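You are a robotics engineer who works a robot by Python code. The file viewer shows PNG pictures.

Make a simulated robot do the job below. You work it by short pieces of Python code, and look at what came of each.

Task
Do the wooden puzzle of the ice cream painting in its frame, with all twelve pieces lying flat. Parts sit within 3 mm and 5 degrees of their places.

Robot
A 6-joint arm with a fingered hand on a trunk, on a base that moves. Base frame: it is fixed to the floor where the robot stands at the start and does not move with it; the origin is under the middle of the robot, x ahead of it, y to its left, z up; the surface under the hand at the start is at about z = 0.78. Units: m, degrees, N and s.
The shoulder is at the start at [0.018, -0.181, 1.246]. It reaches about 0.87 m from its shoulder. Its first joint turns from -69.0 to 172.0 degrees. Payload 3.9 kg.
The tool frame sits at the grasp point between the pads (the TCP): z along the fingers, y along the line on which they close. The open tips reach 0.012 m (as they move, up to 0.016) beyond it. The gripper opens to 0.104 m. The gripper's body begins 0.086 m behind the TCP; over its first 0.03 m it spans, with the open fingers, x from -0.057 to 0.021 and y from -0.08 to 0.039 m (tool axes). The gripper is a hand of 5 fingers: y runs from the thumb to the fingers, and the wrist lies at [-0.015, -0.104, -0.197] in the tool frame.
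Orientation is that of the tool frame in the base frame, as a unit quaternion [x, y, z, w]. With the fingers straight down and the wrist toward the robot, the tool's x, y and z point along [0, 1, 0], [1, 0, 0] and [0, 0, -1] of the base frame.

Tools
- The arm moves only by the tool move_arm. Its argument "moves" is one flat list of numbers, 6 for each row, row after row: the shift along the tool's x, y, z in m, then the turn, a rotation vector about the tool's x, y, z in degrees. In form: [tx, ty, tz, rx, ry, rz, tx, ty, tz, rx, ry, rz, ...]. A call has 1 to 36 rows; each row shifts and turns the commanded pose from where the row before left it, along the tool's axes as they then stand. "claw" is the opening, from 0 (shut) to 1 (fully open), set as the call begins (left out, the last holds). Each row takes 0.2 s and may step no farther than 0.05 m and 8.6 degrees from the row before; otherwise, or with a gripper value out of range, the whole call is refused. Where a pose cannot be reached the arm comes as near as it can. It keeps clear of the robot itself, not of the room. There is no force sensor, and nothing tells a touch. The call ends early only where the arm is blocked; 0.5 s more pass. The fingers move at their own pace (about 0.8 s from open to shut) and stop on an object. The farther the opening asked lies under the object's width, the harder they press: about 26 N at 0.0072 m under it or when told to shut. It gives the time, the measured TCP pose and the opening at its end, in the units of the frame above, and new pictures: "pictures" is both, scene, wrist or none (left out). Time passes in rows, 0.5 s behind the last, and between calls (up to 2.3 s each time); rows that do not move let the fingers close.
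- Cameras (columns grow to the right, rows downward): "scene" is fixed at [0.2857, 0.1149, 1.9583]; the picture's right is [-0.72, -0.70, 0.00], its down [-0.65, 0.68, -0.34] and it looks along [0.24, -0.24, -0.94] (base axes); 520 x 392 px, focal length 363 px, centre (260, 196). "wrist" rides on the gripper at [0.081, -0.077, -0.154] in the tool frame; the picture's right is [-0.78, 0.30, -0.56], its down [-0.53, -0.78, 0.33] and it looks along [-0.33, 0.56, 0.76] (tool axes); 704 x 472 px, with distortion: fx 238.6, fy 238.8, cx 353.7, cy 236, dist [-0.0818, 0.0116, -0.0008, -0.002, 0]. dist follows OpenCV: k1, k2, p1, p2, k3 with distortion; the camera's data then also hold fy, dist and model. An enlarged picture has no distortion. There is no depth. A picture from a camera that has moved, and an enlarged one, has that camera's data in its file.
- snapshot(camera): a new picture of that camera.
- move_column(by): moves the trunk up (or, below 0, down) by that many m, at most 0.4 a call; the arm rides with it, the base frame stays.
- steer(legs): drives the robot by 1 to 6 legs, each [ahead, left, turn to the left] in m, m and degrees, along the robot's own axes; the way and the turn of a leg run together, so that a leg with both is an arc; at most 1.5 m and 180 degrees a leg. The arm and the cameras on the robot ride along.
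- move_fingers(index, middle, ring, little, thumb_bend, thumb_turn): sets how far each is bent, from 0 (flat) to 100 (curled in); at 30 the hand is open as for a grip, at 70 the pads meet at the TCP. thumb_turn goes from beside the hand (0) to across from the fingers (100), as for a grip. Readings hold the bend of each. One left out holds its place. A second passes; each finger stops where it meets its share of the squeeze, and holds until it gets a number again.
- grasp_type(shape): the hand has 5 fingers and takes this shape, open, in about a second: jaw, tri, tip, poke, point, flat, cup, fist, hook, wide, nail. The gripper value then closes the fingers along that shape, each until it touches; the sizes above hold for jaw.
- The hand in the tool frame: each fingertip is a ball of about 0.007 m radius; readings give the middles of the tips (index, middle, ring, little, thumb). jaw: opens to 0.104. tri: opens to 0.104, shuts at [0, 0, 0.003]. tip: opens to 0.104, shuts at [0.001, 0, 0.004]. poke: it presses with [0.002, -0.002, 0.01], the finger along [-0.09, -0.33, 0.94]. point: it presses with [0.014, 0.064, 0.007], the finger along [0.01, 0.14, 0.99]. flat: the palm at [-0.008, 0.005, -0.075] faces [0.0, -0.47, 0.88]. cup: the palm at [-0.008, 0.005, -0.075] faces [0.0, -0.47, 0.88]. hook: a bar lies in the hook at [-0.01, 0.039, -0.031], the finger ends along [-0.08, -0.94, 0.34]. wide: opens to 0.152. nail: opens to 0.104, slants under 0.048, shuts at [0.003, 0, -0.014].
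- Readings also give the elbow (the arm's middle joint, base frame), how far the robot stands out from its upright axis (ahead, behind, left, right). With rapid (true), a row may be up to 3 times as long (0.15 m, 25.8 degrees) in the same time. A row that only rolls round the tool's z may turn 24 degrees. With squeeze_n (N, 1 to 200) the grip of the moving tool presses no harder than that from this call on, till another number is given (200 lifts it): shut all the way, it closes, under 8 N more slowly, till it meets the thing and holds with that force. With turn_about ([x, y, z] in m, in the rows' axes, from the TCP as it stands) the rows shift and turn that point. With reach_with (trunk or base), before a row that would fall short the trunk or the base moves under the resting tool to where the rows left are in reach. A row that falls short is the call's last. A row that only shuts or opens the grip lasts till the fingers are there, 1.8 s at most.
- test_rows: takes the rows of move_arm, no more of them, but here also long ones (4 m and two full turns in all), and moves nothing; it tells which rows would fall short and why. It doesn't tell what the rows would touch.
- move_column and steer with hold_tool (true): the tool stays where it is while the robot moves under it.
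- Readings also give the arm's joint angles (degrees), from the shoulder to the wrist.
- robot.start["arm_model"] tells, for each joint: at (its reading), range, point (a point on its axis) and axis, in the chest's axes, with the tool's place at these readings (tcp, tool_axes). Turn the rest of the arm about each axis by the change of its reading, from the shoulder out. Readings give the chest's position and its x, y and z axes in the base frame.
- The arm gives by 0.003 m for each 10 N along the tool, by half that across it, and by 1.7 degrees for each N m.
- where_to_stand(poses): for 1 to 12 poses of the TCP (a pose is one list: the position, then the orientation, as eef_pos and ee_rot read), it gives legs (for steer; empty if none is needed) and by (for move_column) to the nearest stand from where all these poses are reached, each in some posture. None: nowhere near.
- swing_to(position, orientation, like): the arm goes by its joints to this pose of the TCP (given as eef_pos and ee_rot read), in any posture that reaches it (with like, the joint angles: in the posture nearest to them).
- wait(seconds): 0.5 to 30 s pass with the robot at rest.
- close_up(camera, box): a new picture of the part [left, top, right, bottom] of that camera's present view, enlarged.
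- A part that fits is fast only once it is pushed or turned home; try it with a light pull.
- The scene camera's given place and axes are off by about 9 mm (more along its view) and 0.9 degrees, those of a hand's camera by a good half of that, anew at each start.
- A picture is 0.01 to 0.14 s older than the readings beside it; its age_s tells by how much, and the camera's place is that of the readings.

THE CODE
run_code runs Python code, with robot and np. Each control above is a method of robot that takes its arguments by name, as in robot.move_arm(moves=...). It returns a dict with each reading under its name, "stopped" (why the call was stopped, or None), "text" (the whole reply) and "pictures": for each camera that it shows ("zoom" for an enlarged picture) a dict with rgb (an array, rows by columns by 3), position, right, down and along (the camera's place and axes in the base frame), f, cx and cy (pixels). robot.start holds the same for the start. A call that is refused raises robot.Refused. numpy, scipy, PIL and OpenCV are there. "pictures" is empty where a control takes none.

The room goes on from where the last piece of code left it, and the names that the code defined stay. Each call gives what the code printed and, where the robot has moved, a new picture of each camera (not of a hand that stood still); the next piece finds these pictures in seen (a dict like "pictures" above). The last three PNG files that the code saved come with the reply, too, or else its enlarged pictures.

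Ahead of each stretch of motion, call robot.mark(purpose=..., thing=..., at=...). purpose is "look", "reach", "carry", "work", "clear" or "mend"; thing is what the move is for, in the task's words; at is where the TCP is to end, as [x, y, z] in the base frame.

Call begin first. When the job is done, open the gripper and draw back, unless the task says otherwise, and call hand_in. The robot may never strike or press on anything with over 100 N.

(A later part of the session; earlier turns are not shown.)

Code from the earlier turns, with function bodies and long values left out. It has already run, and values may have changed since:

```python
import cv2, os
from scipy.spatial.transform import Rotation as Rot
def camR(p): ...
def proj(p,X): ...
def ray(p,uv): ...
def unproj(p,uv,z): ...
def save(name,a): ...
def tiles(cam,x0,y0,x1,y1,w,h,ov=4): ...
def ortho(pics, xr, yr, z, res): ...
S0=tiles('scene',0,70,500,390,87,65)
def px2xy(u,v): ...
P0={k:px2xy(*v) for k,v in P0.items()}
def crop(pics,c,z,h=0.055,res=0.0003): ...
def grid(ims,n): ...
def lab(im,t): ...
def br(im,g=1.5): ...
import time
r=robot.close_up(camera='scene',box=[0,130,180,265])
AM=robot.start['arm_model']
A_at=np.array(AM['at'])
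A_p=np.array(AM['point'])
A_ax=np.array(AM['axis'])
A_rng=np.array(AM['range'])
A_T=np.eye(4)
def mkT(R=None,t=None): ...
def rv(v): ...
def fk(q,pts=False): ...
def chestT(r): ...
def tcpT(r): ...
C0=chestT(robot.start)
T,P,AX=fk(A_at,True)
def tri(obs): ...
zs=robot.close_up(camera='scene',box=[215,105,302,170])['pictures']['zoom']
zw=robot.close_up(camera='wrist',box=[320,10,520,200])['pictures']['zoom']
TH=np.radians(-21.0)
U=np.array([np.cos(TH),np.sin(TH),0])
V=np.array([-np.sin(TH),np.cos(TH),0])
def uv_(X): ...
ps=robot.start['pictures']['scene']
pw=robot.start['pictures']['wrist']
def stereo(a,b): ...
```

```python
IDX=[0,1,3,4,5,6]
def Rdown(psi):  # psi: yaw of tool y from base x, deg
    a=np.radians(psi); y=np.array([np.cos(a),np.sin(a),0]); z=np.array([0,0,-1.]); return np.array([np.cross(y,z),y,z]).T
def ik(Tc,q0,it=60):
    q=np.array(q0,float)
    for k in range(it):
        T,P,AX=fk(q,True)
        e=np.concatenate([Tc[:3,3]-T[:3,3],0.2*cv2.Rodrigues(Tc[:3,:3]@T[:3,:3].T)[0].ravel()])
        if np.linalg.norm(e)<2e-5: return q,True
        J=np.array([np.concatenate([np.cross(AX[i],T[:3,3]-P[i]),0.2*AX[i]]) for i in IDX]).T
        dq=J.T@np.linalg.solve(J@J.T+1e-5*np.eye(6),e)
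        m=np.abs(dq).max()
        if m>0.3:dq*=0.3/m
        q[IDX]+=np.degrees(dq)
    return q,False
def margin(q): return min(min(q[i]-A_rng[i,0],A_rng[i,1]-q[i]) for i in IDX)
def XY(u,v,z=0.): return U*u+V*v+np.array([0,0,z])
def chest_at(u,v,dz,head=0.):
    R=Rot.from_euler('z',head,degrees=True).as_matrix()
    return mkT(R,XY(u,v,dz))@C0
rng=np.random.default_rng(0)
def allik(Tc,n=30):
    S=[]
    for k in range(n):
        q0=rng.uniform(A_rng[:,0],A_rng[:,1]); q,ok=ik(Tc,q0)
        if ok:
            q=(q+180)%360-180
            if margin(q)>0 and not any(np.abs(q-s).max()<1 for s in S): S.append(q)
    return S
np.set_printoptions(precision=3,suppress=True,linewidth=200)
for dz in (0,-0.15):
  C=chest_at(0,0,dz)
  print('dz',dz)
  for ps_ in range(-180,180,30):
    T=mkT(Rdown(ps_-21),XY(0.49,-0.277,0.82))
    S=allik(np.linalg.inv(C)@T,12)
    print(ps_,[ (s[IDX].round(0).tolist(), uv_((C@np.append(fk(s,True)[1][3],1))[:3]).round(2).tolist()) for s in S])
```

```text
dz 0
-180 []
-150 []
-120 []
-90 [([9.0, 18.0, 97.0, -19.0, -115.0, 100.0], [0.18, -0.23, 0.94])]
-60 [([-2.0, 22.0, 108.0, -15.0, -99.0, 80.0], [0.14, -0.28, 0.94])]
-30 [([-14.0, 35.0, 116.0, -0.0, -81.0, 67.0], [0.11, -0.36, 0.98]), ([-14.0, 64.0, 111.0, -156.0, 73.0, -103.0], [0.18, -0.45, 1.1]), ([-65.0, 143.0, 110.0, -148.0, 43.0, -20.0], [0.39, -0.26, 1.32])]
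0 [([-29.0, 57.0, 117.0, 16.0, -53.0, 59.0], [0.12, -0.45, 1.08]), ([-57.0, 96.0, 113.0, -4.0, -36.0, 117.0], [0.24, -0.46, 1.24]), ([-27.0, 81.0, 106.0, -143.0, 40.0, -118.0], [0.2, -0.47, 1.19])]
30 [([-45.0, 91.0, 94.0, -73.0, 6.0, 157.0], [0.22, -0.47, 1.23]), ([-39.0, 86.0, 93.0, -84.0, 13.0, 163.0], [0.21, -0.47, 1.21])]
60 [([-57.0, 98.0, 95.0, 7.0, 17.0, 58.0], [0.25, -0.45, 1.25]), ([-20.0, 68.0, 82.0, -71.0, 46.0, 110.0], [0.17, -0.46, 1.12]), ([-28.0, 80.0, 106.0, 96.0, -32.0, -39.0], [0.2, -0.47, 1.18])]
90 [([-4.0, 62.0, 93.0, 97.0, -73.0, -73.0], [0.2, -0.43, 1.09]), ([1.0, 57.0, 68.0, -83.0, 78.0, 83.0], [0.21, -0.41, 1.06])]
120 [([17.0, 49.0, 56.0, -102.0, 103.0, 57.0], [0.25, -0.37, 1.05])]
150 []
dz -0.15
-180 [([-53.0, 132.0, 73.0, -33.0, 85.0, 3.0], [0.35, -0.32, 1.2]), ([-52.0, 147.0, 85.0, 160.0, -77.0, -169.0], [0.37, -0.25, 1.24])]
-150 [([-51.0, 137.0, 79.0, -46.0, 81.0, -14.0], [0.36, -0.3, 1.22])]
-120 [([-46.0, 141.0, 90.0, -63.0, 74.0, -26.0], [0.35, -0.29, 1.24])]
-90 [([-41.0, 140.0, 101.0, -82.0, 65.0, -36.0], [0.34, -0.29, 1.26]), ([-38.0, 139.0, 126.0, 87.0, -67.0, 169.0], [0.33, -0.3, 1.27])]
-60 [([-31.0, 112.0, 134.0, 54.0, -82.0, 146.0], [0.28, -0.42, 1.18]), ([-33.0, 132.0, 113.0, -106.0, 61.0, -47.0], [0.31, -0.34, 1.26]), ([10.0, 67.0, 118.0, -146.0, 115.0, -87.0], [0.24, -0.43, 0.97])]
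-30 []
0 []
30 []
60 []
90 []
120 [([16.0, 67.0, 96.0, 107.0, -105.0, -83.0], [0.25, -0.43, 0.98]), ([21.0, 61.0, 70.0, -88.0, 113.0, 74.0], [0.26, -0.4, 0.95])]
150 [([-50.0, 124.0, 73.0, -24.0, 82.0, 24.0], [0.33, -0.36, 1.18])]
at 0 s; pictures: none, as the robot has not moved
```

```python
A_axn=A_ax/np.maximum(np.linalg.norm(A_ax,axis=1),1e-9)[:,None]
def skew(a): return np.array([[0,-a[2],a[1]],[a[2],0,-a[0]],[-a[1],a[0],0]])
KK=[skew(a) for a in A_axn];KK2=[k@k for k in KK]
def fkb(Q):
    n=len(Q);R=np.broadcast_to(np.eye(3),(n,3,3));t=np.zeros((n,3));P=np.zeros((n,7,3));AX=np.zeros((n,7,3))
    for i in range(7):
        P[:,i]=R@A_p[i]+t;AX[:,i]=R@A_axn[i]
        if i==2:continue
        a=np.radians(Q[:,i]-A_at[i])[:,None,None]
        Ri=np.eye(3)+np.sin(a)*KK[i]+(1-np.cos(a))*KK2[i]
        R=R@Ri;t=P[:,i]-R@A_p[i]
    return R@A_T[:3,:3],R@A_T[:3,3]+t,P,AX
def jacb(t,P,AX):
    return np.concatenate([np.cross(AX[:,IDX],t[:,None]-P[:,IDX]),0.2*AX[:,IDX]],2).transpose(0,2,1)
def ikb(Rc,tc,Q0,it=35):
    Q=Q0.copy();ok=np.zeros(len(Q),bool);act=np.arange(len(Q))
    for k in range(it):
        R,t,P,AX=fkb(Q[act])
        e=np.concatenate([tc[act]-t,0.2*Rot.from_matrix(Rc[act]@R.transpose(0,2,1)).as_rotvec()],1)
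        d=np.linalg.norm(e,axis=1)<5e-5; ok[act[d]]=True
        act=act[~d]
        if len(act)==0:break
        J=jacb(t[~d],P[~d],AX[~d]);e=e[~d]
        dq=(J.transpose(0,2,1)@np.linalg.solve(J@J.transpose(0,2,1)+1e-6*np.eye(6),e[...,None]))[...,0]
        m=np.abs(dq).max(1,keepdims=True);dq*=np.minimum(1,0.45/np.maximum(m,1e-9))
        Q[np.ix_(act,IDX)]+=np.degrees(dq)
    return Q,ok
def marginb(Q): return np.minimum(Q[:,IDX]-A_rng[IDX,0],A_rng[IDX,1]-Q[:,IDX]).min(1)
def sigb(Q):
    R,t,P,AX=fkb(Q);return np.linalg.svd(jacb(t,P,AX),compute_uv=False)[:,-1]
UVm=np.array([U,V,[0,0,1]])
def spheres(Q,C):
    R,t,P,AX=fkb(Q)
    S=[];r=[]
    def seg(a,b,rad,n):
        for s in np.linspace(0,1,n): S.append(a+(b-a)*s);r.append(rad)
    seg(P[:,1],P[:,3],0.06,4)
    e=P[:,4]+AX[:,4]*(((P[:,5]-P[:,4])*AX[:,4]).sum(1))[:,None]
    seg(P[:,3],P[:,4],0.055,2); seg(P[:,4],e,0.035,5)
    ax=P[:,5]-e; ax/=np.linalg.norm(ax,axis=1)[:,None]
    seg(e-ax*0.005,P[:,5]+ax*0.015,0.048,3)
    tp=lambda v:t+R@np.array(v)
    seg(P[:,5],tp([-0.015,-0.045,-0.12]),0.042,3)
    seg(tp([-0.017,-0.02,-0.09]),tp([-0.017,0.0,-0.06]),0.045,2)
    seg(tp([0.088,-0.085,-0.165]),tp([0.03,-0.08,-0.165]),0.025,2)
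    S=np.stack(S,1)@C[:3,:3].T+C[:3,3]
    return S,np.array(r)
BOX={'back':([0.815,-2,0],[2,2,3]),'right':([-2,-2,0],[2,-0.585,3]),'shelf':([0.61,0.0,1.085],[0.9,2,1.6]),
     'post':([0.785,0.005,0],[0.9,0.045,1.2]),'table':([0.335,-1,0.7],[0.9,2,0.80]),'candle':([0.385,-0.14,0.7],[0.445,-0.08,0.87]),'rack':([0.50,0.52,0.7],[0.60,1.2,0.87])}
def clear(Q,C,detail=False):
    S,r=spheres(Q,C);S=S@UVm.T;D={}
    for k,(lo,hi) in BOX.items():
        d=np.maximum(np.array(lo)-S,S-np.array(hi))
        D[k]=(np.linalg.norm(np.maximum(d,0),axis=2)+np.minimum(d.max(2),0)-r).min(1)
    return D if detail else np.min(list(D.values()),0)
def solve_many(Ts,C,ns=24):
    Tc=np.linalg.inv(C)@np.array(Ts);n=len(Tc)
    Q0=rng.uniform(A_rng[:,0],A_rng[:,1],(n*ns,7))
    Q,ok=ikb(np.repeat(Tc[:,:3,:3],ns,0),np.repeat(Tc[:,:3,3],ns,0),Q0)
    Q=(Q+180)%360-180; ok&=marginb(Q)>0
    out=[]
    for i in range(n):
        S=[]
        for q in Q[i*ns:(i+1)*ns][ok[i*ns:(i+1)*ns]]:
            if not any(np.abs(q-s).max()<1.5 for s in S):S.append(q)
        out.append(S)
    return out
t0=time.time()
PS=list(range(-180,180,15))
def show(loc,C,z=0.82):
    out=solve_many([mkT(Rdown(p-21),XY(loc[0],loc[1],z)) for p in PS],C,40)
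    for p,S in zip(PS,out):
        if S:
            S=np.array(sorted(S,key=lambda s:-s[1]));cl=clear(S,C);sg=sigb(S)
            print(p,' | '.join(f"{s[IDX].round(0).astype(int).tolist()} c{c*100:.0f} s{g*100:.0f}" for s,c,g in zip(S,cl,sg)))
for dz in (0.1,-0.1,-0.25):
    print('dz',dz);show((0.49,-0.277),chest_at(0,0,dz))
print(time.time()-t0)
```

```text
dz 0.1
-180 [34, 34, 36, -155, 111, -7] c4 s5
-165 [31, 32, 44, -163, 114, -18] c4 s6
-135 [23, 16, 62, -5, -115, 145] c4 s8
-120 [18, 15, 68, -13, -111, 132] c4 s9
-105 [13, 14, 74, -18, -105, 119] c4 s10
-90 [8, 14, 80, -22, -98, 107] c4 s10
-75 [3, 15, 86, -22, -90, 96] c4 s10
-60 [-2, 16, 91, -20, -82, 85] c4 s10
-45 [-7, 20, 95, -16, -73, 74] c4 s10
-30 [-12, 24, 98, -10, -64, 64] c4 s9
-15 [-15, 51, 96, -161, 51, -125] c4 s7 | [-15, 29, 100, -1, -55, 52] c4 s9
0 [-17, 54, 91, -148, 39, -145] c4 s5 | [-18, 34, 100, 11, -47, 37] c4 s8
15 [-19, 40, 100, 26, -41, 19] c3 s7
30 [-17, 52, 77, -100, 31, 143] c4 s4 | [-19, 45, 99, 45, -39, -4] c4 s6
45 [-13, 50, 71, -87, 40, 116] c4 s6 | [-16, 49, 96, 65, -42, -29] c4 s6
60 [-11, 50, 90, 79, -51, -52] c4 s6 | [-7, 49, 64, -84, 52, 98] c4 s7
75 [-3, 48, 83, 84, -64, -70] c3 s7 | [0, 47, 57, -87, 65, 83] c4 s7
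90 [4, 45, 76, 83, -78, -86] c4 s6 | [8, 45, 49, -93, 78, 69] c4 s6
105 [16, 43, 41, -102, 88, 56] c4 s5 | [12, 41, 69, 77, -90, -100] c4 s6
120 [23, 41, 35, -113, 96, 42] c4 s5 | [19, 37, 62, 69, -101, -114] c4 s5
135 [30, 39, 30, -125, 101, 28] c4 s4 | [25, 33, 55, 58, -108, -129] c4 s4
150 [34, 37, 28, -137, 105, 16] c4 s4 | [30, 29, 50, 47, -113, -144] c4 s4
165 [35, 35, 30, -147, 108, 4] c4 s4
dz -0.1
-180 [-61, 134, 71, -29, 80, 0] c3 s7
-165 [-60, 137, 73, -36, 78, -8] c4 s8
-150 [-59, 139, 77, -44, 75, -15] c3 s8
-135 [-57, 141, 82, -52, 72, -21] c4 s8
-120 [-55, 142, 87, -61, 67, -25] c4 s8
-105 [-53, 143, 93, -71, 63, -29] c4 s8
-90 [-50, 143, 98, -83, 59, -32] c3 s8
-75 [-48, 141, 104, -95, 55, -34] c3 s7 | [-45, 131, 127, 65, -67, 168] c4 s6
-60 [-45, 138, 110, -109, 54, -38] c4 s7 | [-43, 118, 130, 49, -73, 155] c4 s5 | [4, 62, 116, -153, 110, -87] c4 s5
-45 [-40, 131, 114, -122, 53, -46] c3 s5 | [-39, 103, 132, 35, -76, 135] c4 s4 | [-4, 73, 118, -144, 94, -90] c3 s4 | [-4, 39, 126, 4, -107, 76] c4 s4
-30 [-30, 112, 118, -132, 57, -69] c3 s1 | [-18, 94, 118, -136, 69, -85] c3 s1 | [-26, 75, 132, 23, -82, 98] c4 s1 | [-21, 66, 131, 20, -87, 90] c3 s1
90 [-28, 106, 98, 147, -47, -89] c3 s1 | [-35, 95, 83, -34, 55, 76] c3 s3 | [-18, 95, 100, 129, -54, -77] c4 s1 | [-7, 73, 79, -67, 75, 91] c4 s3
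105 [-46, 107, 80, -20, 60, 56] c4 s5 | [3, 72, 97, 108, -85, -78] c4 s4 | [8, 64, 72, -81, 95, 81] c4 s5
120 [-52, 115, 77, -16, 67, 41] c3 s6 | [14, 62, 93, 100, -104, -87] c4 s5 | [18, 58, 67, -92, 109, 69] c4 s6
135 [-57, 121, 73, -15, 73, 29] c4 s6
150 [-60, 126, 71, -18, 77, 19] c4 s7
165 [-61, 130, 70, -23, 79, 9] c4 s7
dz -0.25
-180 [-38, 145, 87, 158, -89, -165] c3 s7 | [-39, 131, 74, -37, 98, 6] c4 s8
-165 [-38, 134, 77, -42, 97, -4] c4 s9
-150 [-37, 137, 81, -49, 94, -14] c3 s9
-135 [-34, 138, 86, -56, 91, -23] c4 s9
-120 [-32, 139, 91, -63, 87, -31] c4 s10
-105 [-28, 139, 97, -71, 82, -38] c4 s10
-90 [-21, 140, 127, 98, -75, 157] c3 s6 | [-24, 138, 103, -79, 78, -45] c4 s9
-75 [-19, 134, 109, -89, 76, -53] c4 s8 | [-16, 128, 133, 83, -82, 149] c3 s5
-60 [-13, 126, 114, -99, 75, -63] c3 s5 | [-9, 110, 137, 67, -93, 134] c3 s3
-45 [0, 108, 118, -112, 84, -81] c3 s2 | [13, 89, 120, -123, 102, -92] c4 s1
105 [-6, 109, 97, 145, -75, -86] c3 s2 | [-11, 98, 81, -42, 83, 81] c3 s3 | [13, 88, 100, 126, -90, -70] c4 s2 | [21, 72, 77, -73, 106, 94] c4 s3
120 [-22, 124, 89, 162, -78, -112] c3 s4 | [-23, 109, 78, -32, 85, 61] c4 s5 | [29, 71, 96, 115, -114, -73] c4 s4
150 [-35, 122, 74, -29, 94, 31] c4 s7
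165 [-37, 142, 84, 163, -89, -154] c4 s7 | [-38, 127, 73, -32, 97, 18] c4 s8
1.0308337211608887
at 0 s; pictures: none, as the robot has not moved
```

```python
CELL={'TL':(0,0),'TM':(0,1),'TR':(0,2),'L1':(1,0),'M1':(1,1),'R1':(1,2),'L2':(2,0),'M2':(2,1),'R2':(2,2),'BL':(3,0),'BM':(3,1),'BR':(3,2)}
ALPHA={'TL':-21,'BR':124,'R1':171,'M1':184,'BM':88,'TM':69,'L2':195,'R2':-119,'BL':120,'L1':-42,'TR':135,'M2':0}
P0['M2']=np.array([0.232,-0.63])
cam0=np.array([0.2857,0.1149])
PUV={k:uv_(cam0+(v-cam0)*0.99)[:2] for k,v in P0.items()}
def cell_uv(k): r,c=CELL[k];return np.array([0.484+(1.5-r)*0.053,-0.273+(1-c)*0.053])
def wrap(a): return (a+180)%360-180
def Rdownb(psi):
    a=np.radians(psi);R=np.zeros(a.shape+(3,3));R[...,0,1]=np.cos(a);R[...,1,1]=np.sin(a);R[...,0,0]=-np.sin(a);R[...,1,0]=np.cos(a);R[...,2,2]=-1;return R
def evalpiece(k,C,step=10,N=24):
    d=wrap(-21-ALPHA[k]);ds=[d]+([d-360*np.sign(d)] if abs(d)>140 else [])
    ps=np.arange(-130,131,step)
    a=PUV[k];b=cell_uv(k)
    out=solve_many([mkT(Rdown(p-21),XY(a[0],a[1],0.81)) for p in ps],C,12)
    Q=[];p0=[];dd=[]
    for p,S in zip(ps,out):
        for s in S:
            for d_ in ds: Q.append(s);p0.append(p);dd.append(d_)
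    if not Q: return []
    Q=np.array(Q);p0=np.array(p0);dd=np.array(dd);Qs=Q.copy()
    mm=marginb(Q);cl=clear(Q,C);sg=sigb(Q);good=(cl>0.005)&(mm>3)
    Ci=np.linalg.inv(C);trav=np.zeros(len(Q))
    shelf=a[0]>0.6 and a[1]>-0.1
    m=np.array([0.58,a[1]*0.8+b[1]*0.2]) if shelf else (a+b)/2
    for s in np.linspace(0,1,N+1)[1:]:
        if not good.any(): return []
        Q,Qs,p0,dd,mm,cl,sg,trav=[x[good] for x in (Q,Qs,p0,dd,mm,cl,sg,trav)]
        xy=(1-s)**2*a+2*s*(1-s)*m+s*s*b; z=0.825+(0.03*np.sin(np.pi*s)**2)-(0.015 if s==1 else 0)
        f=s*s*(3-2*s)
        Rc=Ci[:3,:3]@Rdownb(p0-21+dd*f);tc=np.tile(Ci[:3,:3]@XY(xy[0],xy[1],z)+Ci[:3,3],(len(Q),1))
        Qn,ok=ikb(Rc,tc,Q,10)
        j=np.abs(Qn-Q).max(1);trav+=j;Q=Qn
        mm=np.minimum(mm,marginb(Q));cl=np.minimum(cl,clear(Q,C));sg=np.minimum(sg,sigb(Q))
        good=ok&(j<40)&(mm>3)&(cl>0.005)&(sg>0.015)
    res=[dict(p=p0[i],d=dd[i],mm=mm[i],cl=cl[i],sg=sg[i],q0=Qs[i],q1=Q[i],trav=trav[i]) for i in np.where(good)[0]]
    for r in res: r['sc']=min(r['mm']/15,r['cl']/0.025,r['sg']/0.04)
    return sorted(res,key=lambda r:-r['sc'])
t0=time.time()
RES={}
for dz in (0.1,0,-0.1,-0.2):
  for v in (-0.2,-0.1,0,0.1,0.2,0.3,0.4):
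    C=chest_at(0.03,v,dz,0)
    row=[]
    for k in CELL:
        r=evalpiece(k,C);RES[(0,dz,v,k)]=r
        row.append(f"{k}:{r[0]['sc']:.1f}" if r else '   -  ')
    print(dz,v,' '.join(row))
print(time.time()-t0)
```

```text
0.1 -0.2    -      -      -   L1:0.9    -      -   L2:0.6 M2:0.5 R2:1.0    -      -      -  
0.1 -0.1    -      -      -   L1:1.0    -      -   L2:1.0 M2:1.0 R2:1.0    -      -      -  
0.1 0    -   TM:0.7    -   L1:1.0    -      -   L2:1.0 M2:1.0 R2:1.0    -      -      -  
0.1 0.1    -   TM:1.0    -   L1:1.0    -      -   L2:1.0 M2:0.9    -      -      -      -  
0.1 0.2    -   TM:0.9    -      -      -      -   L2:1.0 M2:0.9    -      -      -      -  
0.1 0.3    -      -      -      -      -      -      -      -      -      -      -      -  
0.1 0.4    -      -      -      -      -      -      -      -      -      -      -      -  
0 -0.2    -      -      -   L1:0.3    -      -   L2:0.6    -   R2:0.5    -      -      -  
0 -0.1    -   TM:0.8    -   L1:1.0    -      -   L2:1.0    -   R2:0.8    -      -      -  
0 0    -   TM:0.8    -   L1:1.0    -      -   L2:1.0    -   R2:1.0    -      -      -  
0 0.1    -   TM:0.8    -   L1:0.6    -      -   L2:0.9    -   R2:0.9    -      -      -  
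0 0.2    -   TM:1.0    -      -      -      -   L2:0.5 M2:0.3 R2:0.5    -      -      -  
0 0.3    -   TM:0.8    -      -      -      -      -      -      -      -      -      -  
0 0.4    -      -      -      -      -      -      -      -      -      -      -      -  
-0.1 -0.2    -      -      -      -      -      -   L2:0.2    -      -      -      -      -  
-0.1 -0.1    -      -      -      -      -      -      -      -   R2:0.4    -      -      -  
-0.1 0    -   TM:0.4    -      -      -      -   L2:0.2    -   R2:0.6 BL:0.4    -      -  
-0.1 0.1    -      -      -   L1:0.4    -      -   L2:0.4    -      -      -      -      -  
-0.1 0.2    -      -      -      -      -      -   L2:0.4    -      -      -      -      -  
-0.1 0.3    -   TM:0.7    -      -      -      -      -      -      -      -      -      -  
-0.1 0.4    -      -      -      -      -      -      -      -      -      -      -      -  
-0.2 -0.2    -      -      -      -      -      -      -      -      -      -      -      -  
-0.2 -0.1    -      -      -      -      -      -      -      -   R2:0.8    -      -      -  
-0.2 0    -      -      -      -      -      -   L2:0.8    -   R2:0.6 BL:0.8    -      -  
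-0.2 0.1    -      -      -   L1:1.0    -      -   L2:0.8    -      -      -      -      -  
-0.2 0.2    -   TM:0.6    -      -      -      -   L2:0.2    -      -      -      -      -  
-0.2 0.3    -   TM:0.3    -      -      -      -      -      -      -      -      -      -  
-0.2 0.4    -      -      -      -      -      -      -      -      -      -      -      -  
36.20996594429016
at 0 s; pictures: none, as the robot has not moved
```

```python
def ranges(loc,C,z=0.82,cmin=0.012,step=10):
    ps=np.arange(-180,180,step)
    out=solve_many([mkT(Rdown(p-21),XY(loc[0],loc[1],z)) for p in ps],C,16)
    s=''
    for p,S in zip(ps,out):
        ch='.'
        if S:
            S=np.array(S);g=(clear(S,C)>cmin)&(marginb(S)>4)&(sigb(S)>0.02)
            if g.any():
                lo=(g&(S[:,1]<85)&(S[:,5]<0)).any(); lp=(g&(S[:,1]<85)&(S[:,5]>=0)).any()
                ch='L' if lo else ('p' if lp else 'H')
            else: ch='x'
        s+=ch+('|' if p in(-100,-10,80) else '')
    return s
for k in ['R1','BM','M1']:
  print(k,PUV[k])
  for head in (0,-21,-45):
   for dz in (0.05,-0.1,-0.2,-0.3):
    print(head,dz,'  '.join(f"{dv:+.2f} "+ranges(PUV[k],chest_at(0.04,PUV[k][1]+dv,dz,head)) for dv in (-0.15,0.1,0.3)))
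```

```text
R1 [0.76  0.459]
0 0.05 -0.15 .........|.........|.........|.........  +0.10 .........|....xxxLL|xxxxx....|.........  +0.30 .........|...xxLLLL|xxx......|.........
0 -0.1 -0.15 .........|........L|xxxxxx...|.........  +0.10 .........|.xxxxLLLL|xxxxxxxx.|.........  +0.30 .........|xxxxLLLLL|xxxxxx...|.........
0 -0.2 -0.15 .........|.......xL|xxxxxxx..|.........  +0.10 .........|.xxxxxxxx|xxxxxxxxx|.........  +0.30 ........x|xxxxxxxxx|xxxxxxx..|.........
0 -0.3 -0.15 .........|.......xL|xxxxxxx..|.........  +0.10 .........|.xxxxxxxx|xxxxxxxxx|.........  +0.30 .........|xxxxxxxxH|xxxxxx...|.........
-21 0.05 -0.15 .........|.........|.........|.........  +0.10 .........|.........|.........|.........  +0.30 .........|.........|.........|.........
-21 -0.1 -0.15 .........|.........|.........|.........  +0.10 .........|.....xLLL|xxxx.....|.........  +0.30 .........|....xLLLL|xx.......|.........
-21 -0.2 -0.15 .........|.........|.........|.........  +0.10 .........|....xLLLL|xxxxx....|.........  +0.30 .........|...xLLLLL|xxx......|.........
-21 -0.3 -0.15 .........|.........|.........|.........  +0.10 .........|.....Lxxx|xxxxx....|.........  +0.30 .........|...xxxxxx|xxx......|.........
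-45 0.05 -0.15 .........|.........|.........|.........  +0.10 .........|.........|.........|.........  +0.30 .........|.........|.........|.........
-45 -0.1 -0.15 .........|.........|.........|.........  +0.10 .........|.........|.........|.........  +0.30 .........|.........|.........|.........
-45 -0.2 -0.15 .........|.........|.........|.........  +0.10 .........|.........|.........|.........  +0.30 .........|.........|.........|.........
-45 -0.3 -0.15 .........|.........|.........|.........  +0.10 .........|.........|.........|.........  +0.30 .........|.........|.........|.........
BM [0.749 0.121]
0 0.05 -0.15 .........|.........|.........|.........  +0.10 .........|...xxxxLL|LLLpxx...|.........  +0.30 .........|..xxxLLLL|Lppx.....|.........
0 -0.1 -0.15 .........|.......xL|LLLLxxx..|.........  +0.10 .........|.xxxxLLLL|LLLpxxxxx|.........  +0.30 .........|xxxxLLLLL|LLppxxx..|.........
0 -0.2 -0.15 .........|......xLL|LLLLxxxx.|.........  +0.10 .........|xxxxxxxxx|xxxxxxxxx|x........  +0.30 ........x|xxxxxxxxx|xLLpxxx..|.........
0 -0.3 -0.15 .........|......xLL|LLxxxxx..|.........  +0.10 .........|.xxxxxxxx|xxxxxxxxx|.........  +0.30 ........x|xxxxxxxxH|HHHpxxx..|.........
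-21 0.05 -0.15 .........|.........|.........|.........  +0.10 .........|.........|.........|.........  +0.30 .........|.........|.........|.........
-21 -0.1 -0.15 .........|.........|.........|.........  +0.10 .........|....xxLLL|LLxpx....|.........  +0.30 .........|...xLLLLL|Lpx......|.........
-21 -0.2 -0.15 .........|.........|.........|.........  +0.10 .........|....xLLLL|LLxpxx...|.........  +0.30 .........|..xxLLLLL|Lppx.....|.........
-21 -0.3 -0.15 .........|.........|.........|.........  +0.10 .........|....xLLLL|xLLpxx...|.........  +0.30 .........|...xLLLLL|Lppx.....|.........
-45 0.05 -0.15 .........|.........|.........|.........  +0.10 .........|.........|.........|.........  +0.30 .........|.........|.........|.........
-45 -0.1 -0.15 .........|.........|.........|.........  +0.10 .........|.........|.........|.........  +0.30 .........|.........|.........|.........
-45 -0.2 -0.15 .........|.........|.........|.........  +0.10 .........|.........|.........|.........  +0.30 .........|.........|.........|.........
-45 -0.3 -0.15 .........|.........|.........|.........  +0.10 .........|.........|.........|.........  +0.30 .........|.........|.........|.........
M1 [0.721 0.249]
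0 0.05 -0.15 .........|.........|xxLx.....|.........  +0.10 .........|..xxxxLLL|LLLppxxx.|.........  +0.30 .........|.xxxxLLLL|LLpxx....|.........
0 -0.1 -0.15 .........|.....xxxL|LLLLxppx.|.........  +0.10 ........x|xxxxxLLLL|LLLLpppxx|x........  +0.30 .......xx|xxxxLLLLL|LLLppxxx.|.........
0 -0.2 -0.15 .........|.....xxxL|LLLLxpppx|.........  +0.10 ........x|xxxxxxxxx|xxxxpppxx|xx.......  +0.30 .......xx|xxxxxxxxx|xLLppxxxx|.........
0 -0.3 -0.15 .........|.....xxxx|xxxxxxppx|.........  +0.10 .........|...xxxxxx|xxxxxxxxx|xx.......  +0.30 .........|.xxxxxxxx|xxHHxpxx.|.........
-21 0.05 -0.15 .........|.........|.........|.........  +0.10 .........|......xxL|LLx......|.........  +0.30 .........|.....xxLL|L........|.........
-21 -0.1 -0.15 .........|.........|.........|.........  +0.10 .........|...xxxLLL|LLxppxx..|.........  +0.30 .........|.xxxLLLLL|Lppxx....|.........
-21 -0.2 -0.15 .........|.........|.........|.........  +0.10 .........|..xxxxxLL|LLxpppxx.|.........  +0.30 .........|.xxLLLLLL|Lpppxx...|.........
-21 -0.3 -0.15 .........|.........|.........|.........  +0.10 .........|..xxxxxxx|xx.xppx..|.........  +0.30 .........|.xxLxxxxx|xxppp....|.........
-45 0.05 -0.15 .........|.........|.........|.........  +0.10 .........|.........|.........|.........  +0.30 .........|.........|.........|.........
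-45 -0.1 -0.15 .........|.........|.........|.........  +0.10 .........|.........|.........|.........  +0.30 .........|.........|.........|.........
-45 -0.2 -0.15 .........|.........|.........|.........  +0.10 .........|.........|.........|.........  +0.30 .........|.........|.........|.........
-45 -0.3 -0.15 .........|.........|.........|.........  +0.10 .........|.........|.........|.........  +0.30 .........|.........|.........|.........
at 0 s; pictures: none, as the robot has not moved
```

```python
for k in ['BL','TR','L1','M2','TM','frame']:
  loc=PUV.get(k,np.array([0.484,-0.273]))
  print(k,loc, wrap(-21-ALPHA.get(k,-21)))
  for head in (-21,0,25):
   for dz in (0.1,0.0):
    print(f"{head:3d} {dz:.1f}",'  '.join(f"{v:+.2f} "+ranges(loc,chest_at(0.03,v,dz,head)) for v in (-0.12,0.0,0.12)))
```

```text
BL [ 0.705 -0.42 ] -141
-21 0.1 -0.12 .........|.........|.........|.........  +0.00 .........|.........|.........|.........  +0.12 .........|.........|.........|.........
-21 0.0 -0.12 .........|...pLLLLL|LLL......|.........  +0.00 .........|......xx.|.........|.........  +0.12 .........|.........|.........|.........
  0 0.1 -0.12 .........|..xLLLLLL|LLLL.....|.........  +0.00 .........|....xLLLL|.........|.........  +0.12 .........|.........|.........|.........
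  0 0.0 -0.12 ........x|xLLLLLLLL|LLLLLLx..|.........  +0.00 .........|xLLLLLLLL|LLLx.....|.........  +0.12 .........|.....xx..|.........|.........
 25 0.1 -0.12 ........x|xLLLLLpLL|LLLLLL...|.........  +0.00 .........|.LpLLLLLL|p........|.........  +0.12 .........|.........|.........|.........
 25 0.0 -0.12 .....xxxx|xLLLx....|.....xxxx|.........  +0.00 .......xx|xpx......|...xx....|.........  +0.12 .........|..xpp.xx.|.........|.........
TR [ 0.408 -0.012] -156
-21 0.1 -0.12 .........|.........|........x|xxxx.....  +0.00 .........|.........|....xpppp|pLLppx...  +0.12 ....x.xpp|xxxppxx..|xxxxxLLLL|LLLppx...
-21 0.0 -0.12 .........|.........|.........|..x......  +0.00 .........|.........|.....pppp|ppx......  +0.12 .........|....xxx..|..xxxLLLL|ppx......
  0 0.1 -0.12 .........|.........|.......pp|LLLLLLppx  +0.00 .........|ppxxpxxxx|..xxxLLLL|LLLLLpp..  +0.12 .......xL|LLLLLxxxx|xxxxxLLLL|LLLLLppx.
  0 0.0 -0.12 .........|.........|..x...xpp|ppppx....  +0.00 .........|......xxx|....xLLLL|LLppx....  +0.12 .........|xLLxpxxxx|xxxxxLLLL|LLLLLp...
 25 0.1 -0.12 x........|xLxppxxxx|xxxxxLLLL|LLLLLLLpp  +0.00 px.......|.LLLLxxxx|xxxxxLLLL|LLLLLLLLp  +0.12 LLppx....|.LLLLxxxx|xxxxxxxxx|ppppLLLLp
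 25 0.0 -0.12 .........|....xxxxx|x..xxLLLL|LLLLLLpx.  +0.00 .........|...LLxxxx|xxxxxLLx.|.xxpLLLLL  +0.12 ppLpxHxxx|...xLxxxx|x........|.........
L1 [ 0.567 -0.462] 21
-21 0.1 -0.12 .......pL|LLLLLLLLL|LLxxxxx..|.........  +0.00 ........x|LLLLLLLLL|LLLx.....|.........  +0.12 .........|.........|.........|.........
-21 0.0 -0.12 ....pLLLL|LLLLLLLLL|LLxxxxxxx|x........  +0.00 ......LLL|LLLLLLLLL|LLxxxx...|.........  +0.12 ........x|LLLLLLLLL|Lx.......|.........
  0 0.1 -0.12 ....LLLLL|LLLLLLLLL|Lxxxxxxxx|x........  +0.00 ......LLL|LLLLLLLLL|xLxxxx...|.........  +0.12 .........|LLLLLLLLL|x........|.........
  0 0.0 -0.12 ........x|.LLLLLxHx|xxxxxxxxx|xxxxxxxx.  +0.00 ...LxLLLL|LLLLLLx..|..xxxxxxx|.........  +0.12 ......LLL|LLLLLxppp|LLL......|.........
 25 0.1 -0.12 xppppLLLL|LLLLpH...|.....xxxx|xxxxx..xx  +0.00 ...xLLLLL|LLp......|.xxxxx...|.........  +0.12 .......xL|LLLLL..xx|.........|.........
 25 0.0 -0.12 xppx.....|.........|.........|...xxxxxx  +0.00 .xxx.....|.........|.......xx|.........  +0.12 .....x...|.........|.........|.........
M2 [ 0.44  -0.498] -21
-21 0.1 -0.12 xxxxLLLLL|LLLLLLLLL|xxxxxxxxx|xxxxxxxx.  +0.00 ...LLLLLL|LLLLLLLLL|xxxxxxx..|.........  +0.12 ......xLL|LLLLLLLLL|Lx.......|.........
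-21 0.0 -0.12 .......xL|LLLLLLLLL|xxxxxxxxx|xxx......  +0.00 .....xLLL|LLLLLLLLL|xxxxxxxxx|xxx......  +0.12 ....LLLLL|LLLLLLLLL|xxxxx....|.........
  0 0.1 -0.12 xxxxppLLL|LLLLxxxxx|xxxxxxxxx|xxxxxxxxx  +0.00 xxxLLLLLL|LLLLLLLxx|xxxxxxxxx|x.......x  +0.12 ....xLLLL|LLLLpLxxp|Lx.......|.........
  0 0.0 -0.12 ....xxxxH|HHx......|.........|.xxxxxxx.  +0.00 xxxpLLpx.|.........|........x|xxxxxxxxx  +0.12 ..xLLLp..|.........|....x....|.........
 25 0.1 -0.12 xxxppppx.|.........|.........|..xxxxxxx  +0.00 xxxpp....|.........|.....xxxx|.......xx  +0.12 ....Lppx.|.........|x........|.........
 25 0.0 -0.12 .........|.........|.........|.........  +0.00 .........|.........|.........|.........  +0.12 .xx......|.........|..x......|.........
TM [ 0.741 -0.038] -90
-21 0.1 -0.12 .........|.........|.........|.........  +0.00 .........|.........|.........|.........  +0.12 .........|.........|.........|.........
-21 0.0 -0.12 .........|.........|.........|.........  +0.00 .........|.........|.........|.........  +0.12 .........|......xxL|LL.......|.........
  0 0.1 -0.12 .........|.........|.........|.........  +0.00 .........|.......xL|LLLx.....|.........  +0.12 .........|.....xLLL|LLpx.....|.........
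  0 0.0 -0.12 .........|.......LL|LLLLLL...|.........  +0.00 .........|...xxxLLL|LLLLLLL..|.........  +0.12 .........|..xxxxLLL|LLLLLLL..|.........
 25 0.1 -0.12 .........|.....xxLL|LLLLLLLx.|.........  +0.00 .........|..xxxxxLL|LLLLLLLx.|.........  +0.12 .........|.xxxxxxLL|LLLLLLL..|.........
 25 0.0 -0.12 .........|..xxxxxLL|LLLLpLLxx|x........  +0.00 ........x|xxxxxxxLL|LLLLLLLxx|xx.......  +0.12 .......xx|xxxxxxxLL|LLLLLLLxx|x........
frame [ 0.484 -0.273] 0
-21 0.1 -0.12 x..LLLLpp|pppppppLL|LLLLLLLLL|LLLLLpxLL  +0.00 .x.LLLLLL|LLLLLLLLL|LLLLLLLLL|LLLLLxx..  +0.12 ...LLLLLL|LLLLLLLLL|LLLLLLLLL|L........
-21 0.0 -0.12 ........x|ppppppx.x|LLLLLLpLL|Lppx.....  +0.00 .......xL|LLLLLLLLL|LLLLLLLLL|Lpp......  +0.12 ......xLL|LLLLLLLLL|LLLLLLLLL|Lppxxx...
  0 0.1 -0.12 .......xL|LLLLLLLLL|LLLLLLLLL|LLLLLppx.  +0.00 .......LL|.LLLLLLLL|LLLpLLLLL|LLLLLLppx  +0.12 pppppLLLL|LLLLLLLLL|LLLLLLLLL|LLLLLLLpp
  0 0.0 -0.12 .........|xLLLLLLLL|LLLLLLHHx|LLLLpx...  +0.00 .........|.xLLLLLLL|x......pL|LLLLLx...  +0.12 .......pp|LLLH.....|........p|LLLLLx...
 25 0.1 -0.12 LLppxxxxx|pLLLLLLLL|Lxxxxxxxx|pLLLLLpLL  +0.00 pLLLppppL|LLLLLLL..|.........|.pLLLLLLL  +0.12 Lpppppppp|x........|........p|pLLLLLLpL
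 25 0.0 -0.12 LLLHHHHHH|HHppLLx..|.........|.......xp  +0.00 .........|.........|.........|.........  +0.12 .........|.........|.........|.........
at 0 s; pictures: none, as the robot has not moved
```

```python
save('a.png',br(crop(S0,(0.215,-0.63),0.78,0.05,0.00015)))
z=robot.close_up(camera='scene',box=[250,200,505,392])['pictures']['zoom'];save('b.png',br(z['rgb']))
z=robot.close_up(camera='wrist',box=[0,300,257,472])['pictures']['zoom'];save('c.png',br(z['rgb']))
for k,psi in [('R1',-40),('BM',-10),('M1',-30),('BL',40)]:
    T=mkT(Rdown(psi-21),XY(*PUV[k],0.81))
    r=robot.where_to_stand(poses=[list(T[:3,3])+list(Rot.from_matrix(T[:3,:3]).as_quat())]);print(k,r['text'])
```

```text
R1 legs: [[0.3, 0.375, 0.0]]
by: -0.1
BM legs: [[0.075, 0.0, 0.0]]
by: -0.2
M1 legs: [[0.15, 0.15, 0.0]]
by: -0.1
BL legs: [[0.0, -0.15, 0.0]]
by: -0.2
at 0 s; pictures: scene, wrist, a.png, b.png, c.png
```

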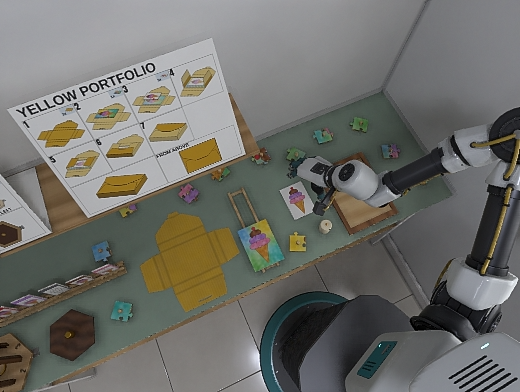

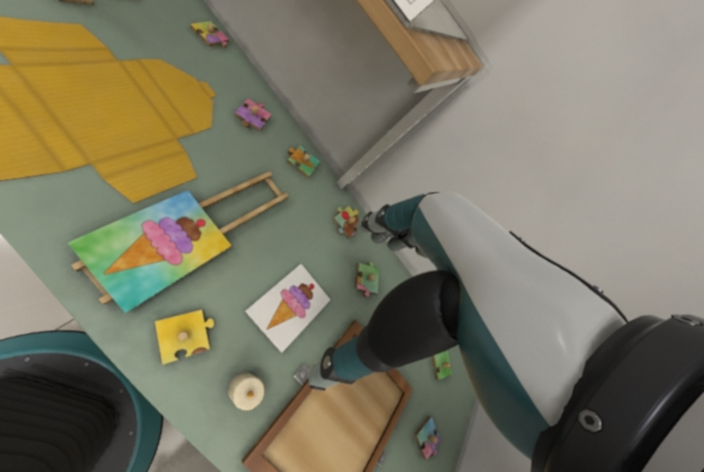

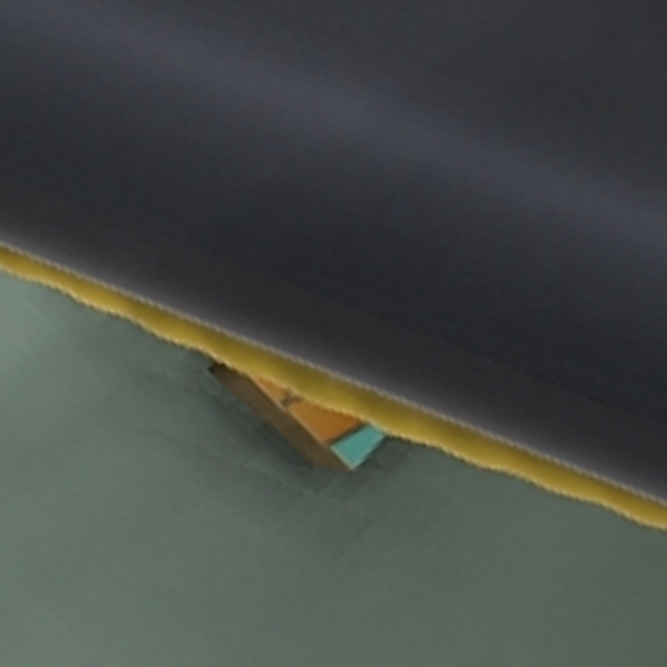

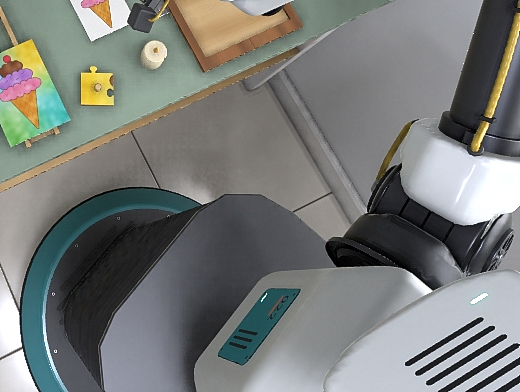

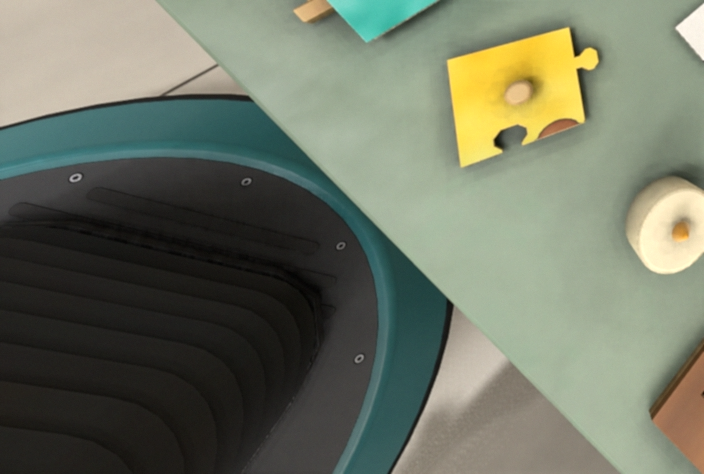

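```python
ALPHA['M2']=-47
for pt in [(225,195),(205,207),(100,352),(290,205),(335,245)]:
    zz=robot.close_up(camera='scene',box=[250,200,505,392])['pictures']['zoom'] if pt==(225,195) else zz
    print(pt,[unproj(zz,pt,h)[:2].round(3).tolist() for h in (0.7,0.9,1.0)])
BOX['table']=([0.335,-1,0.7],[0.9,2,0.78])
YS=np.arange(-170,171,10)
def qual(Q,C):
    return np.minimum(np.minimum(marginb(Q)/12,clear(Q,C)/0.025),sigb(Q)/0.045)
def Lscan(locs,C,z=0.82):
    # best L-branch solution for each loc and yaw
    Ci=np.linalg.inv(C);n=len(locs);m=len(YS)
    Rc=np.tile(Ci[:3,:3]@Rdownb(YS-21.),(n,1,1))
    tc=np.repeat(np.array([Ci[:3,:3]@XY(l[0],l[1],z)+Ci[:3,3] for l in locs]),m,0)
    best=np.full(n*m,-1.);BQ=np.zeros((n*m,7))
    yy=np.tile(YS,n)
    for sd in ([-20,25,0,85,0,-65,0],[-25,40,0,70,40,-50,0]):
        Q0=np.tile(np.array(sd,float),(n*m,1));Q0[:,6]=40-yy*0.9;Q0[:,4]+=np.clip(yy*0.5,-25,60)
        Q,ok=ikb(Rc,tc,Q0,18);Q=wrap(Q)
        ok&=(Q[:,5]<0)&(Q[:,1]<90)
        s=np.where(ok,qual(Q,C),-1);b=s>best;best[b]=s[b];BQ[b]=Q[b]
    return best.reshape(n,m),BQ.reshape(n,m,7)
KS=list(CELL)
t0=time.time();SC={}
import itertools
for ub,v,h,dz in itertools.product((0.0,0.05,0.1),np.arange(-0.2,0.76,0.05).round(2),(-21,-10,0,10,20),(0.1,0.04,-0.04)):
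    locs=[(k,0) for k in KS if abs(PUV[k][1]-v+0.18)<0.55]+([(k,1) for k in KS] if v<0.45 else [])
    s,Q=Lscan([cell_uv(k) if w else PUV[k] for k,w in locs],chest_at(ub,v,dz,h))
    SC[(ub,v,h,dz)]={l:s[i] for i,l in enumerate(locs)}
    if time.time()-t0>100: print('cut',ub,v);break
print(time.time()-t0,len(SC))
```

```text
(225, 195) [[0.114, -0.192], [0.141, -0.143], [0.155, -0.119]]
(205, 207) [[0.126, -0.154], [0.151, -0.111], [0.164, -0.09]]
(100, 352) [[0.105, 0.125], [0.134, 0.124], [0.148, 0.123]]
(290, 205) [[0.027, -0.253], [0.069, -0.195], [0.089, -0.166]]
(335, 245) [[-0.062, -0.254], [-0.007, -0.195], [0.021, -0.166]]
cut 0.1 0.15
100.10574078559875 707
at 0 s; pictures: 083_zoom.png
```

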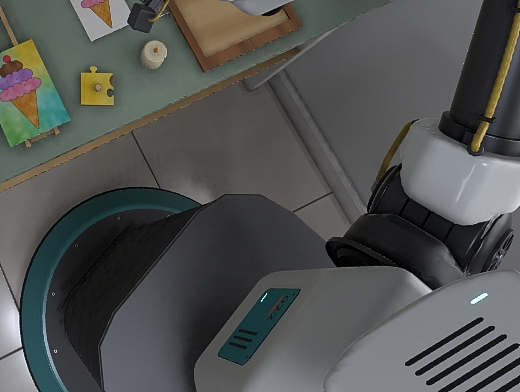

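```python
t0=time.time()
for ub,v,h,dz in itertools.product((0.1,),np.arange(-0.2,0.76,0.05).round(2),(-21,-10,0,10,20),(0.1,0.04,-0.04)):
    if (ub,v,h,dz) in SC: continue
    locs=[(k,0) for k in KS if abs(PUV[k][1]-v+0.18)<0.55]+([(k,1) for k in KS] if v<0.45 else [])
    s,Q=Lscan([cell_uv(k) if w else PUV[k] for k,w in locs],chest_at(ub,v,dz,h))
    SC[(ub,v,h,dz)]={l:s[i] for i,l in enumerate(locs)}
def pair(k,Sp,Sq):
    a=SC[Sp].get((k,0));b=SC[Sq].get((k,1))
    if a is None or b is None: return -1,0
    d=wrap(-21-ALPHA[k]);best=(-1,0)
    for d_ in [d]+([d-360*np.sign(d)] if abs(d)>140 else []):
        bb=np.interp(YS+d_,YS,b,left=-1,right=-1);s=np.minimum(a,bb);i=s.argmax()
        if s[i]>best[0]:best=(s[i],(int(YS[i]),int(YS[i]+d_)))
    return best
TAB={S:{k:pair(k,S,S) for k in KS} for S in SC}
for k in KS:
    o=sorted(SC,key=lambda S:-TAB[S][k][0])[:4];print(k,[(tuple(map(float,S)),round(TAB[S][k][0],2),TAB[S][k][1]) for S in o])
o=sorted(SC,key=lambda S:-sum(min(max(t[0],0),1)**2 for t in TAB[S].values()))[:15]
for S in o: print(tuple(map(float,S)),' '.join(f"{k}:{t[0]:.1f}{t[1]}" for k,t in TAB[S].items() if t[0]>0.3))
```

```text
TL [((0.05, 0.3, 10.0, 0.04), np.float64(0.54), (40, 40)), ((0.1, 0.3, 10.0, 0.1), np.float64(0.51), (40, 40)), ((0.1, 0.3, 10.0, 0.04), np.float64(0.5), (60, 60)), ((0.1, 0.35, 10.0, 0.04), np.float64(0.4), (40, 40))]
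TM [((0.05, 0.05, 0.0, 0.1), np.float64(1.2), (-10, -100)), ((0.05, 0.15, 10.0, 0.1), np.float64(1.2), (-10, -100)), ((0.0, 0.1, 10.0, 0.1), np.float64(1.2), (-10, -100)), ((0.05, 0.2, 10.0, 0.1), np.float64(1.2), (-10, -100))]
TR [((0.0, -0.15, 20.0, 0.1), np.float64(1.22), (130, -26)), ((0.05, -0.15, 20.0, 0.1), np.float64(1.22), (130, -26)), ((0.0, -0.1, 20.0, 0.1), np.float64(1.22), (130, -26)), ((0.05, -0.2, 20.0, 0.1), np.float64(1.22), (130, -26))]
L1 [((0.0, -0.05, 0.0, 0.1), np.float64(2.09), (-50, -29)), ((0.0, -0.0, -10.0, 0.04), np.float64(2.06), (-40, -19)), ((0.1, 0.1, -21.0, 0.04), np.float64(2.05), (-60, -39)), ((0.1, 0.05, -10.0, 0.1), np.float64(2.04), (-60, -39))]
M1 [((0.1, 0.05, 20.0, 0.1), np.float64(0.78), (40, -165)), ((0.05, -0.0, 20.0, 0.04), np.float64(0.78), (40, -165)), ((0.1, -0.0, 20.0, 0.1), np.float64(0.77), (40, -165)), ((0.1, -0.05, 20.0, 0.04), np.float64(0.75), (40, -165))]
R1 [((0.1, 0.25, 20.0, 0.1), np.float64(0.06), (30, -162)), ((0.1, 0.3, 0.0, -0.04), np.float64(0.06), (30, -162)), ((0.1, 0.25, 10.0, 0.04), np.float64(0.06), (30, -162)), ((0.1, 0.3, -10.0, -0.04), np.float64(0.06), (30, -162))]
L2 [((0.1, 0.05, -10.0, 0.1), np.float64(1.64), (-60, 84)), ((0.05, -0.0, 0.0, 0.1), np.float64(1.58), (-50, 94)), ((0.1, -0.05, 0.0, 0.1), np.float64(1.54), (-50, 94)), ((0.1, 0.15, -21.0, 0.04), np.float64(1.54), (-60, 84))]
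M2 [((0.0, -0.0, -10.0, 0.1), np.float64(1.8), (-100, -74)), ((0.0, 0.05, -21.0, 0.04), np.float64(1.8), (-100, -74)), ((0.1, 0.1, -21.0, 0.1), np.float64(1.8), (-100, -74)), ((0.1, 0.05, -21.0, 0.1), np.float64(1.8), (-100, -74))]
R2 [((0.1, -0.1, -10.0, 0.1), np.float64(1.84), (0, 98)), ((0.1, -0.15, -10.0, 0.1), np.float64(1.82), (0, 98)), ((0.05, -0.15, -10.0, 0.04), np.float64(1.78), (-10, 88)), ((0.05, -0.1, -10.0, 0.04), np.float64(1.72), (0, 98))]
BL [((0.1, -0.05, 10.0, 0.1), np.float64(0.85), (-70, 149)), ((0.05, -0.05, 10.0, 0.1), np.float64(0.85), (-70, 149)), ((0.1, -0.1, 20.0, 0.1), np.float64(0.85), (-70, 149)), ((0.0, -0.2, 20.0, 0.04), np.float64(0.85), (-70, 149))]
BM [((0.05, 0.35, -21.0, -0.04), np.float64(0.79), (0, -109)), ((0.1, 0.35, -21.0, 0.04), np.float64(0.79), (0, -109)), ((0.1, 0.35, -21.0, 0.1), np.float64(0.79), (0, -109)), ((0.05, 0.4, -10.0, 0.04), np.float64(0.78), (0, -109))]
BR [((0.0, 0.3, 20.0, 0.1), np.float64(0.03), (30, -115)), ((0.0, 0.35, 20.0, 0.1), np.float64(0.03), (30, -115)), ((0.05, 0.4, 20.0, 0.1), np.float64(-0.07), (40, -105)), ((0.0, 0.25, 20.0, 0.1), np.float64(-0.1), (20, -125))]
(0.1, 0.1, 0.0, 0.1) TM:1.2(-10, -100) TR:1.1(120, -36) L1:1.5(-70, -49) M1:0.4(-10, 145) L2:1.2(-20, 124) M2:1.0(-120, -94) R2:1.0(20, 118) BL:0.8(-60, 159) BM:0.7(10, -99)
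(0.1, 0.05, 0.0, 0.1) TM:1.2(0, -90) TR:1.0(120, -36) L1:1.6(-70, -49) L2:1.3(-30, 114) M2:1.0(-120, -94) R2:1.1(30, 128) BL:0.8(-70, 149) BM:0.6(10, -99)
(0.1, -0.0, 0.0, 0.1) TM:1.2(0, -90) TR:0.9(110, -46) L1:1.7(-70, -49) L2:1.4(-40, 104) M2:1.1(-110, -84) R2:1.3(40, 138) BL:0.8(-70, 149) BM:0.6(20, -89)
(0.05, -0.0, 10.0, 0.1) TM:1.2(0, -90) TR:1.1(130, -26) L1:1.4(-80, -59) L2:1.2(-30, 114) M2:0.7(-110, -84) R2:1.0(30, 128) BL:0.8(-70, 149) BM:0.6(20, -89)
(0.05, -0.05, 10.0, 0.1) TM:1.0(10, -80) TR:1.1(120, -36) L1:1.5(-80, -59) L2:1.4(-40, 104) M2:0.9(-110, -84) R2:1.2(30, 128) BL:0.8(-70, 149)
(0.1, -0.05, 0.0, 0.1) TM:1.2(0, -90) TR:0.9(110, -46) L1:1.8(-50, -29) L2:1.5(-50, 94) M2:1.3(-110, -84) R2:1.4(30, 128) BL:0.8(40, -101)
(0.05, 0.05, 10.0, 0.1) TM:1.2(0, -90) TR:1.2(130, -26) L1:1.3(-70, -49) L2:1.1(-20, 124) M2:0.8(-120, -94) R2:0.9(20, 118) BL:0.8(-50, 169) BM:0.6(10, -99)
(0.1, 0.15, 0.0, 0.1) TM:1.2(0, -90) TR:1.1(120, -36) L1:1.3(-70, -49) M1:0.5(-10, 145) L2:1.1(-20, 124) M2:1.0(-110, -84) R2:0.8(-20, 78) BM:0.7(10, -99)
(0.1, 0.15, -10.0, 0.1) TM:1.1(-10, -100) TR:0.9(110, -46) L1:1.5(-60, -39) L2:1.4(-40, 104) M2:1.4(-90, -64) R2:1.1(-40, 58) BM:0.7(10, -99)
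(0.05, 0.1, 0.0, 0.1) TM:1.2(-10, -100) TR:1.1(120, -36) L1:1.5(-60, -39) L2:1.3(-30, 114) M2:1.2(-100, -74) R2:1.0(-20, 78) BM:0.7(10, -99)
(0.1, -0.05, 10.0, 0.1) TM:1.1(10, -80) TR:1.1(120, -36) L1:1.4(-90, -69) L2:1.3(-30, 114) M2:0.5(-100, -74) R2:1.2(60, 158) BL:0.8(-70, 149) BM:0.6(20, -89)
(0.1, 0.1, -10.0, 0.1) TM:1.2(0, -90) TR:0.9(110, -46) L1:1.8(-60, -39) L2:1.5(-50, 94) M2:1.5(-90, -64) R2:1.2(-10, 88) BM:0.7(10, -99)
(0.1, 0.1, 10.0, 0.1) TM:1.2(0, -90) TR:0.9(110, -46) L1:1.1(-90, -69) M1:0.6(10, 165) L2:0.9(10, 154) M2:0.8(-140, -114) R2:0.8(30, 128) BL:0.8(-50, 169) BM:0.6(10, -99)
(0.1, 0.2, 0.0, 0.1) TM:1.2(0, -90) TR:1.1(120, -36) L1:1.0(-70, -49) M1:0.4(-50, 105) L2:1.1(-10, 134) M2:1.0(-90, -64) R2:0.7(-40, 58) BM:0.7(10, -99)
(0.05, 0.1, 10.0, 0.1) TM:1.2(-10, -100) TR:1.1(120, -36) L1:1.2(-70, -49) M1:0.6(10, 165) L2:1.1(-10, 134) M2:0.9(-120, -94) R2:0.8(0, 98) BM:0.7(10, -99)
at 0 s; pictures: none, as the robot has not moved
```

```python
S=(0.0,0.0,0,0.1); print(' '.join(f"{k}:{t[0]:.1f}{t[1]}" for k,t in TAB[S].items() if t[0]>0.1))
LOG=[]
def st(r):
    global cur
    cur=r; LOG.append(r)
    T=tcpT(r); psi=np.degrees(np.arctan2(T[1,1],T[0,1]))+21
    print('t',r['time'],'uvz',uv_(r['eef_pos']),'psi %.2f'%wrap(psi),'tilt %.2f'%np.degrees(np.arccos(min(1,-T[2,2]))),'w',r['gripper_width'],'q',r['joint angles'],'chest',r['chest position'],'stopped',r['stopped'])
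    return r
robot.mark(purpose='reach',thing='puzzle piece (green, left of the cone)',at=list(XY(*PUV['L2'],0.81)))
r=st(robot.move_column(by=0.1)); print(r['text'])
r=st(robot.grasp_type(shape='tri')); print(r['text'])
```

```text
TR:0.9(110, -46) L1:1.9(-50, -29) L2:1.3(-30, 114) M2:1.5(-90, -64) R2:0.4(-10, 88)
t 1.9 uvz [ 0.503 -0.073  1.127] psi 21.00 tilt 0.23 w 0.1033 q [-31.6, 134.9, 0.0, 133.8, 29.6, -31.7, 111.1] chest [-0.0283, -0.0044, 1.3468] stopped None
time: 1.9
eef_pos: [0.4439, -0.2485, 1.1268]
ee_rot: [0.707, 0.707, 0.0, -0.002]
gripper_width: 0.1033
shape: jaw
bend: [30.0, 30.0, 30.0, 30.0, 30.0, 97.0]
fingertips: [[0.0064, 0.0571, 0.0027], [-0.011, 0.0588, 0.0035], [-0.0277, 0.0595, 0.0], [-0.0433, 0.0578, -0.0189], [0.0002, -0.0597, 0.0023]]
joint angles: [-31.6, 134.9, 0.0, 133.8, 29.6, -31.7, 111.1]
elbow: [0.158, -0.4156, 1.5288]
trunk travel left (down, up): [-0.45, 0.007]
robot x, y, heading: [-0.0021, 0.0001, 0.0]
stands out: [0.52, 0.284, 0.284, 0.5]
chest position: [-0.0283, -0.0044, 1.3468]
chest axes: [[1.0, 0.0, -0.0012], [0.0, 1.0, 0.0033], [0.0012, -0.0033, 1.0]]
t 2.8 uvz [ 0.503 -0.073  1.128] psi 21.00 tilt 0.11 w 0.1024 q [-31.4, 135.1, 0.0, 133.8, 29.8, -31.6, 111.1] chest [-0.0286, -0.0041, 1.3465] stopped None
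time: 2.8
eef_pos: [0.4438, -0.2487, 1.1277]
ee_rot: [0.707, 0.707, 0.0, -0.001]
gripper_width: 0.1024
shape: tri
bend: [31.0, 30.0, 92.0, 93.0, 30.0, 97.0]
fingertips: [[0.0074, 0.0576, 0.0034], [-0.009, 0.0595, 0.004], [-0.0241, -0.0072, -0.0497], [-0.0365, -0.0089, -0.057], [0.0002, -0.0597, 0.0023]]
joint angles: [-31.4, 135.1, 0.0, 133.8, 29.8, -31.6, 111.1]
elbow: [0.1587, -0.4174, 1.5309]
trunk travel left (down, up): [-0.45, 0.007]
robot x, y, heading: [-0.0021, 0.0001, 0.0]
stands out: [0.52, 0.284, 0.284, 0.499]
chest position: [-0.0286, -0.0041, 1.3465]
chest axes: [[1.0, 0.0, -0.001], [0.0, 1.0, 0.0032], [0.001, -0.0032, 1.0]]
at 3 s; pictures: scene, wrist
```

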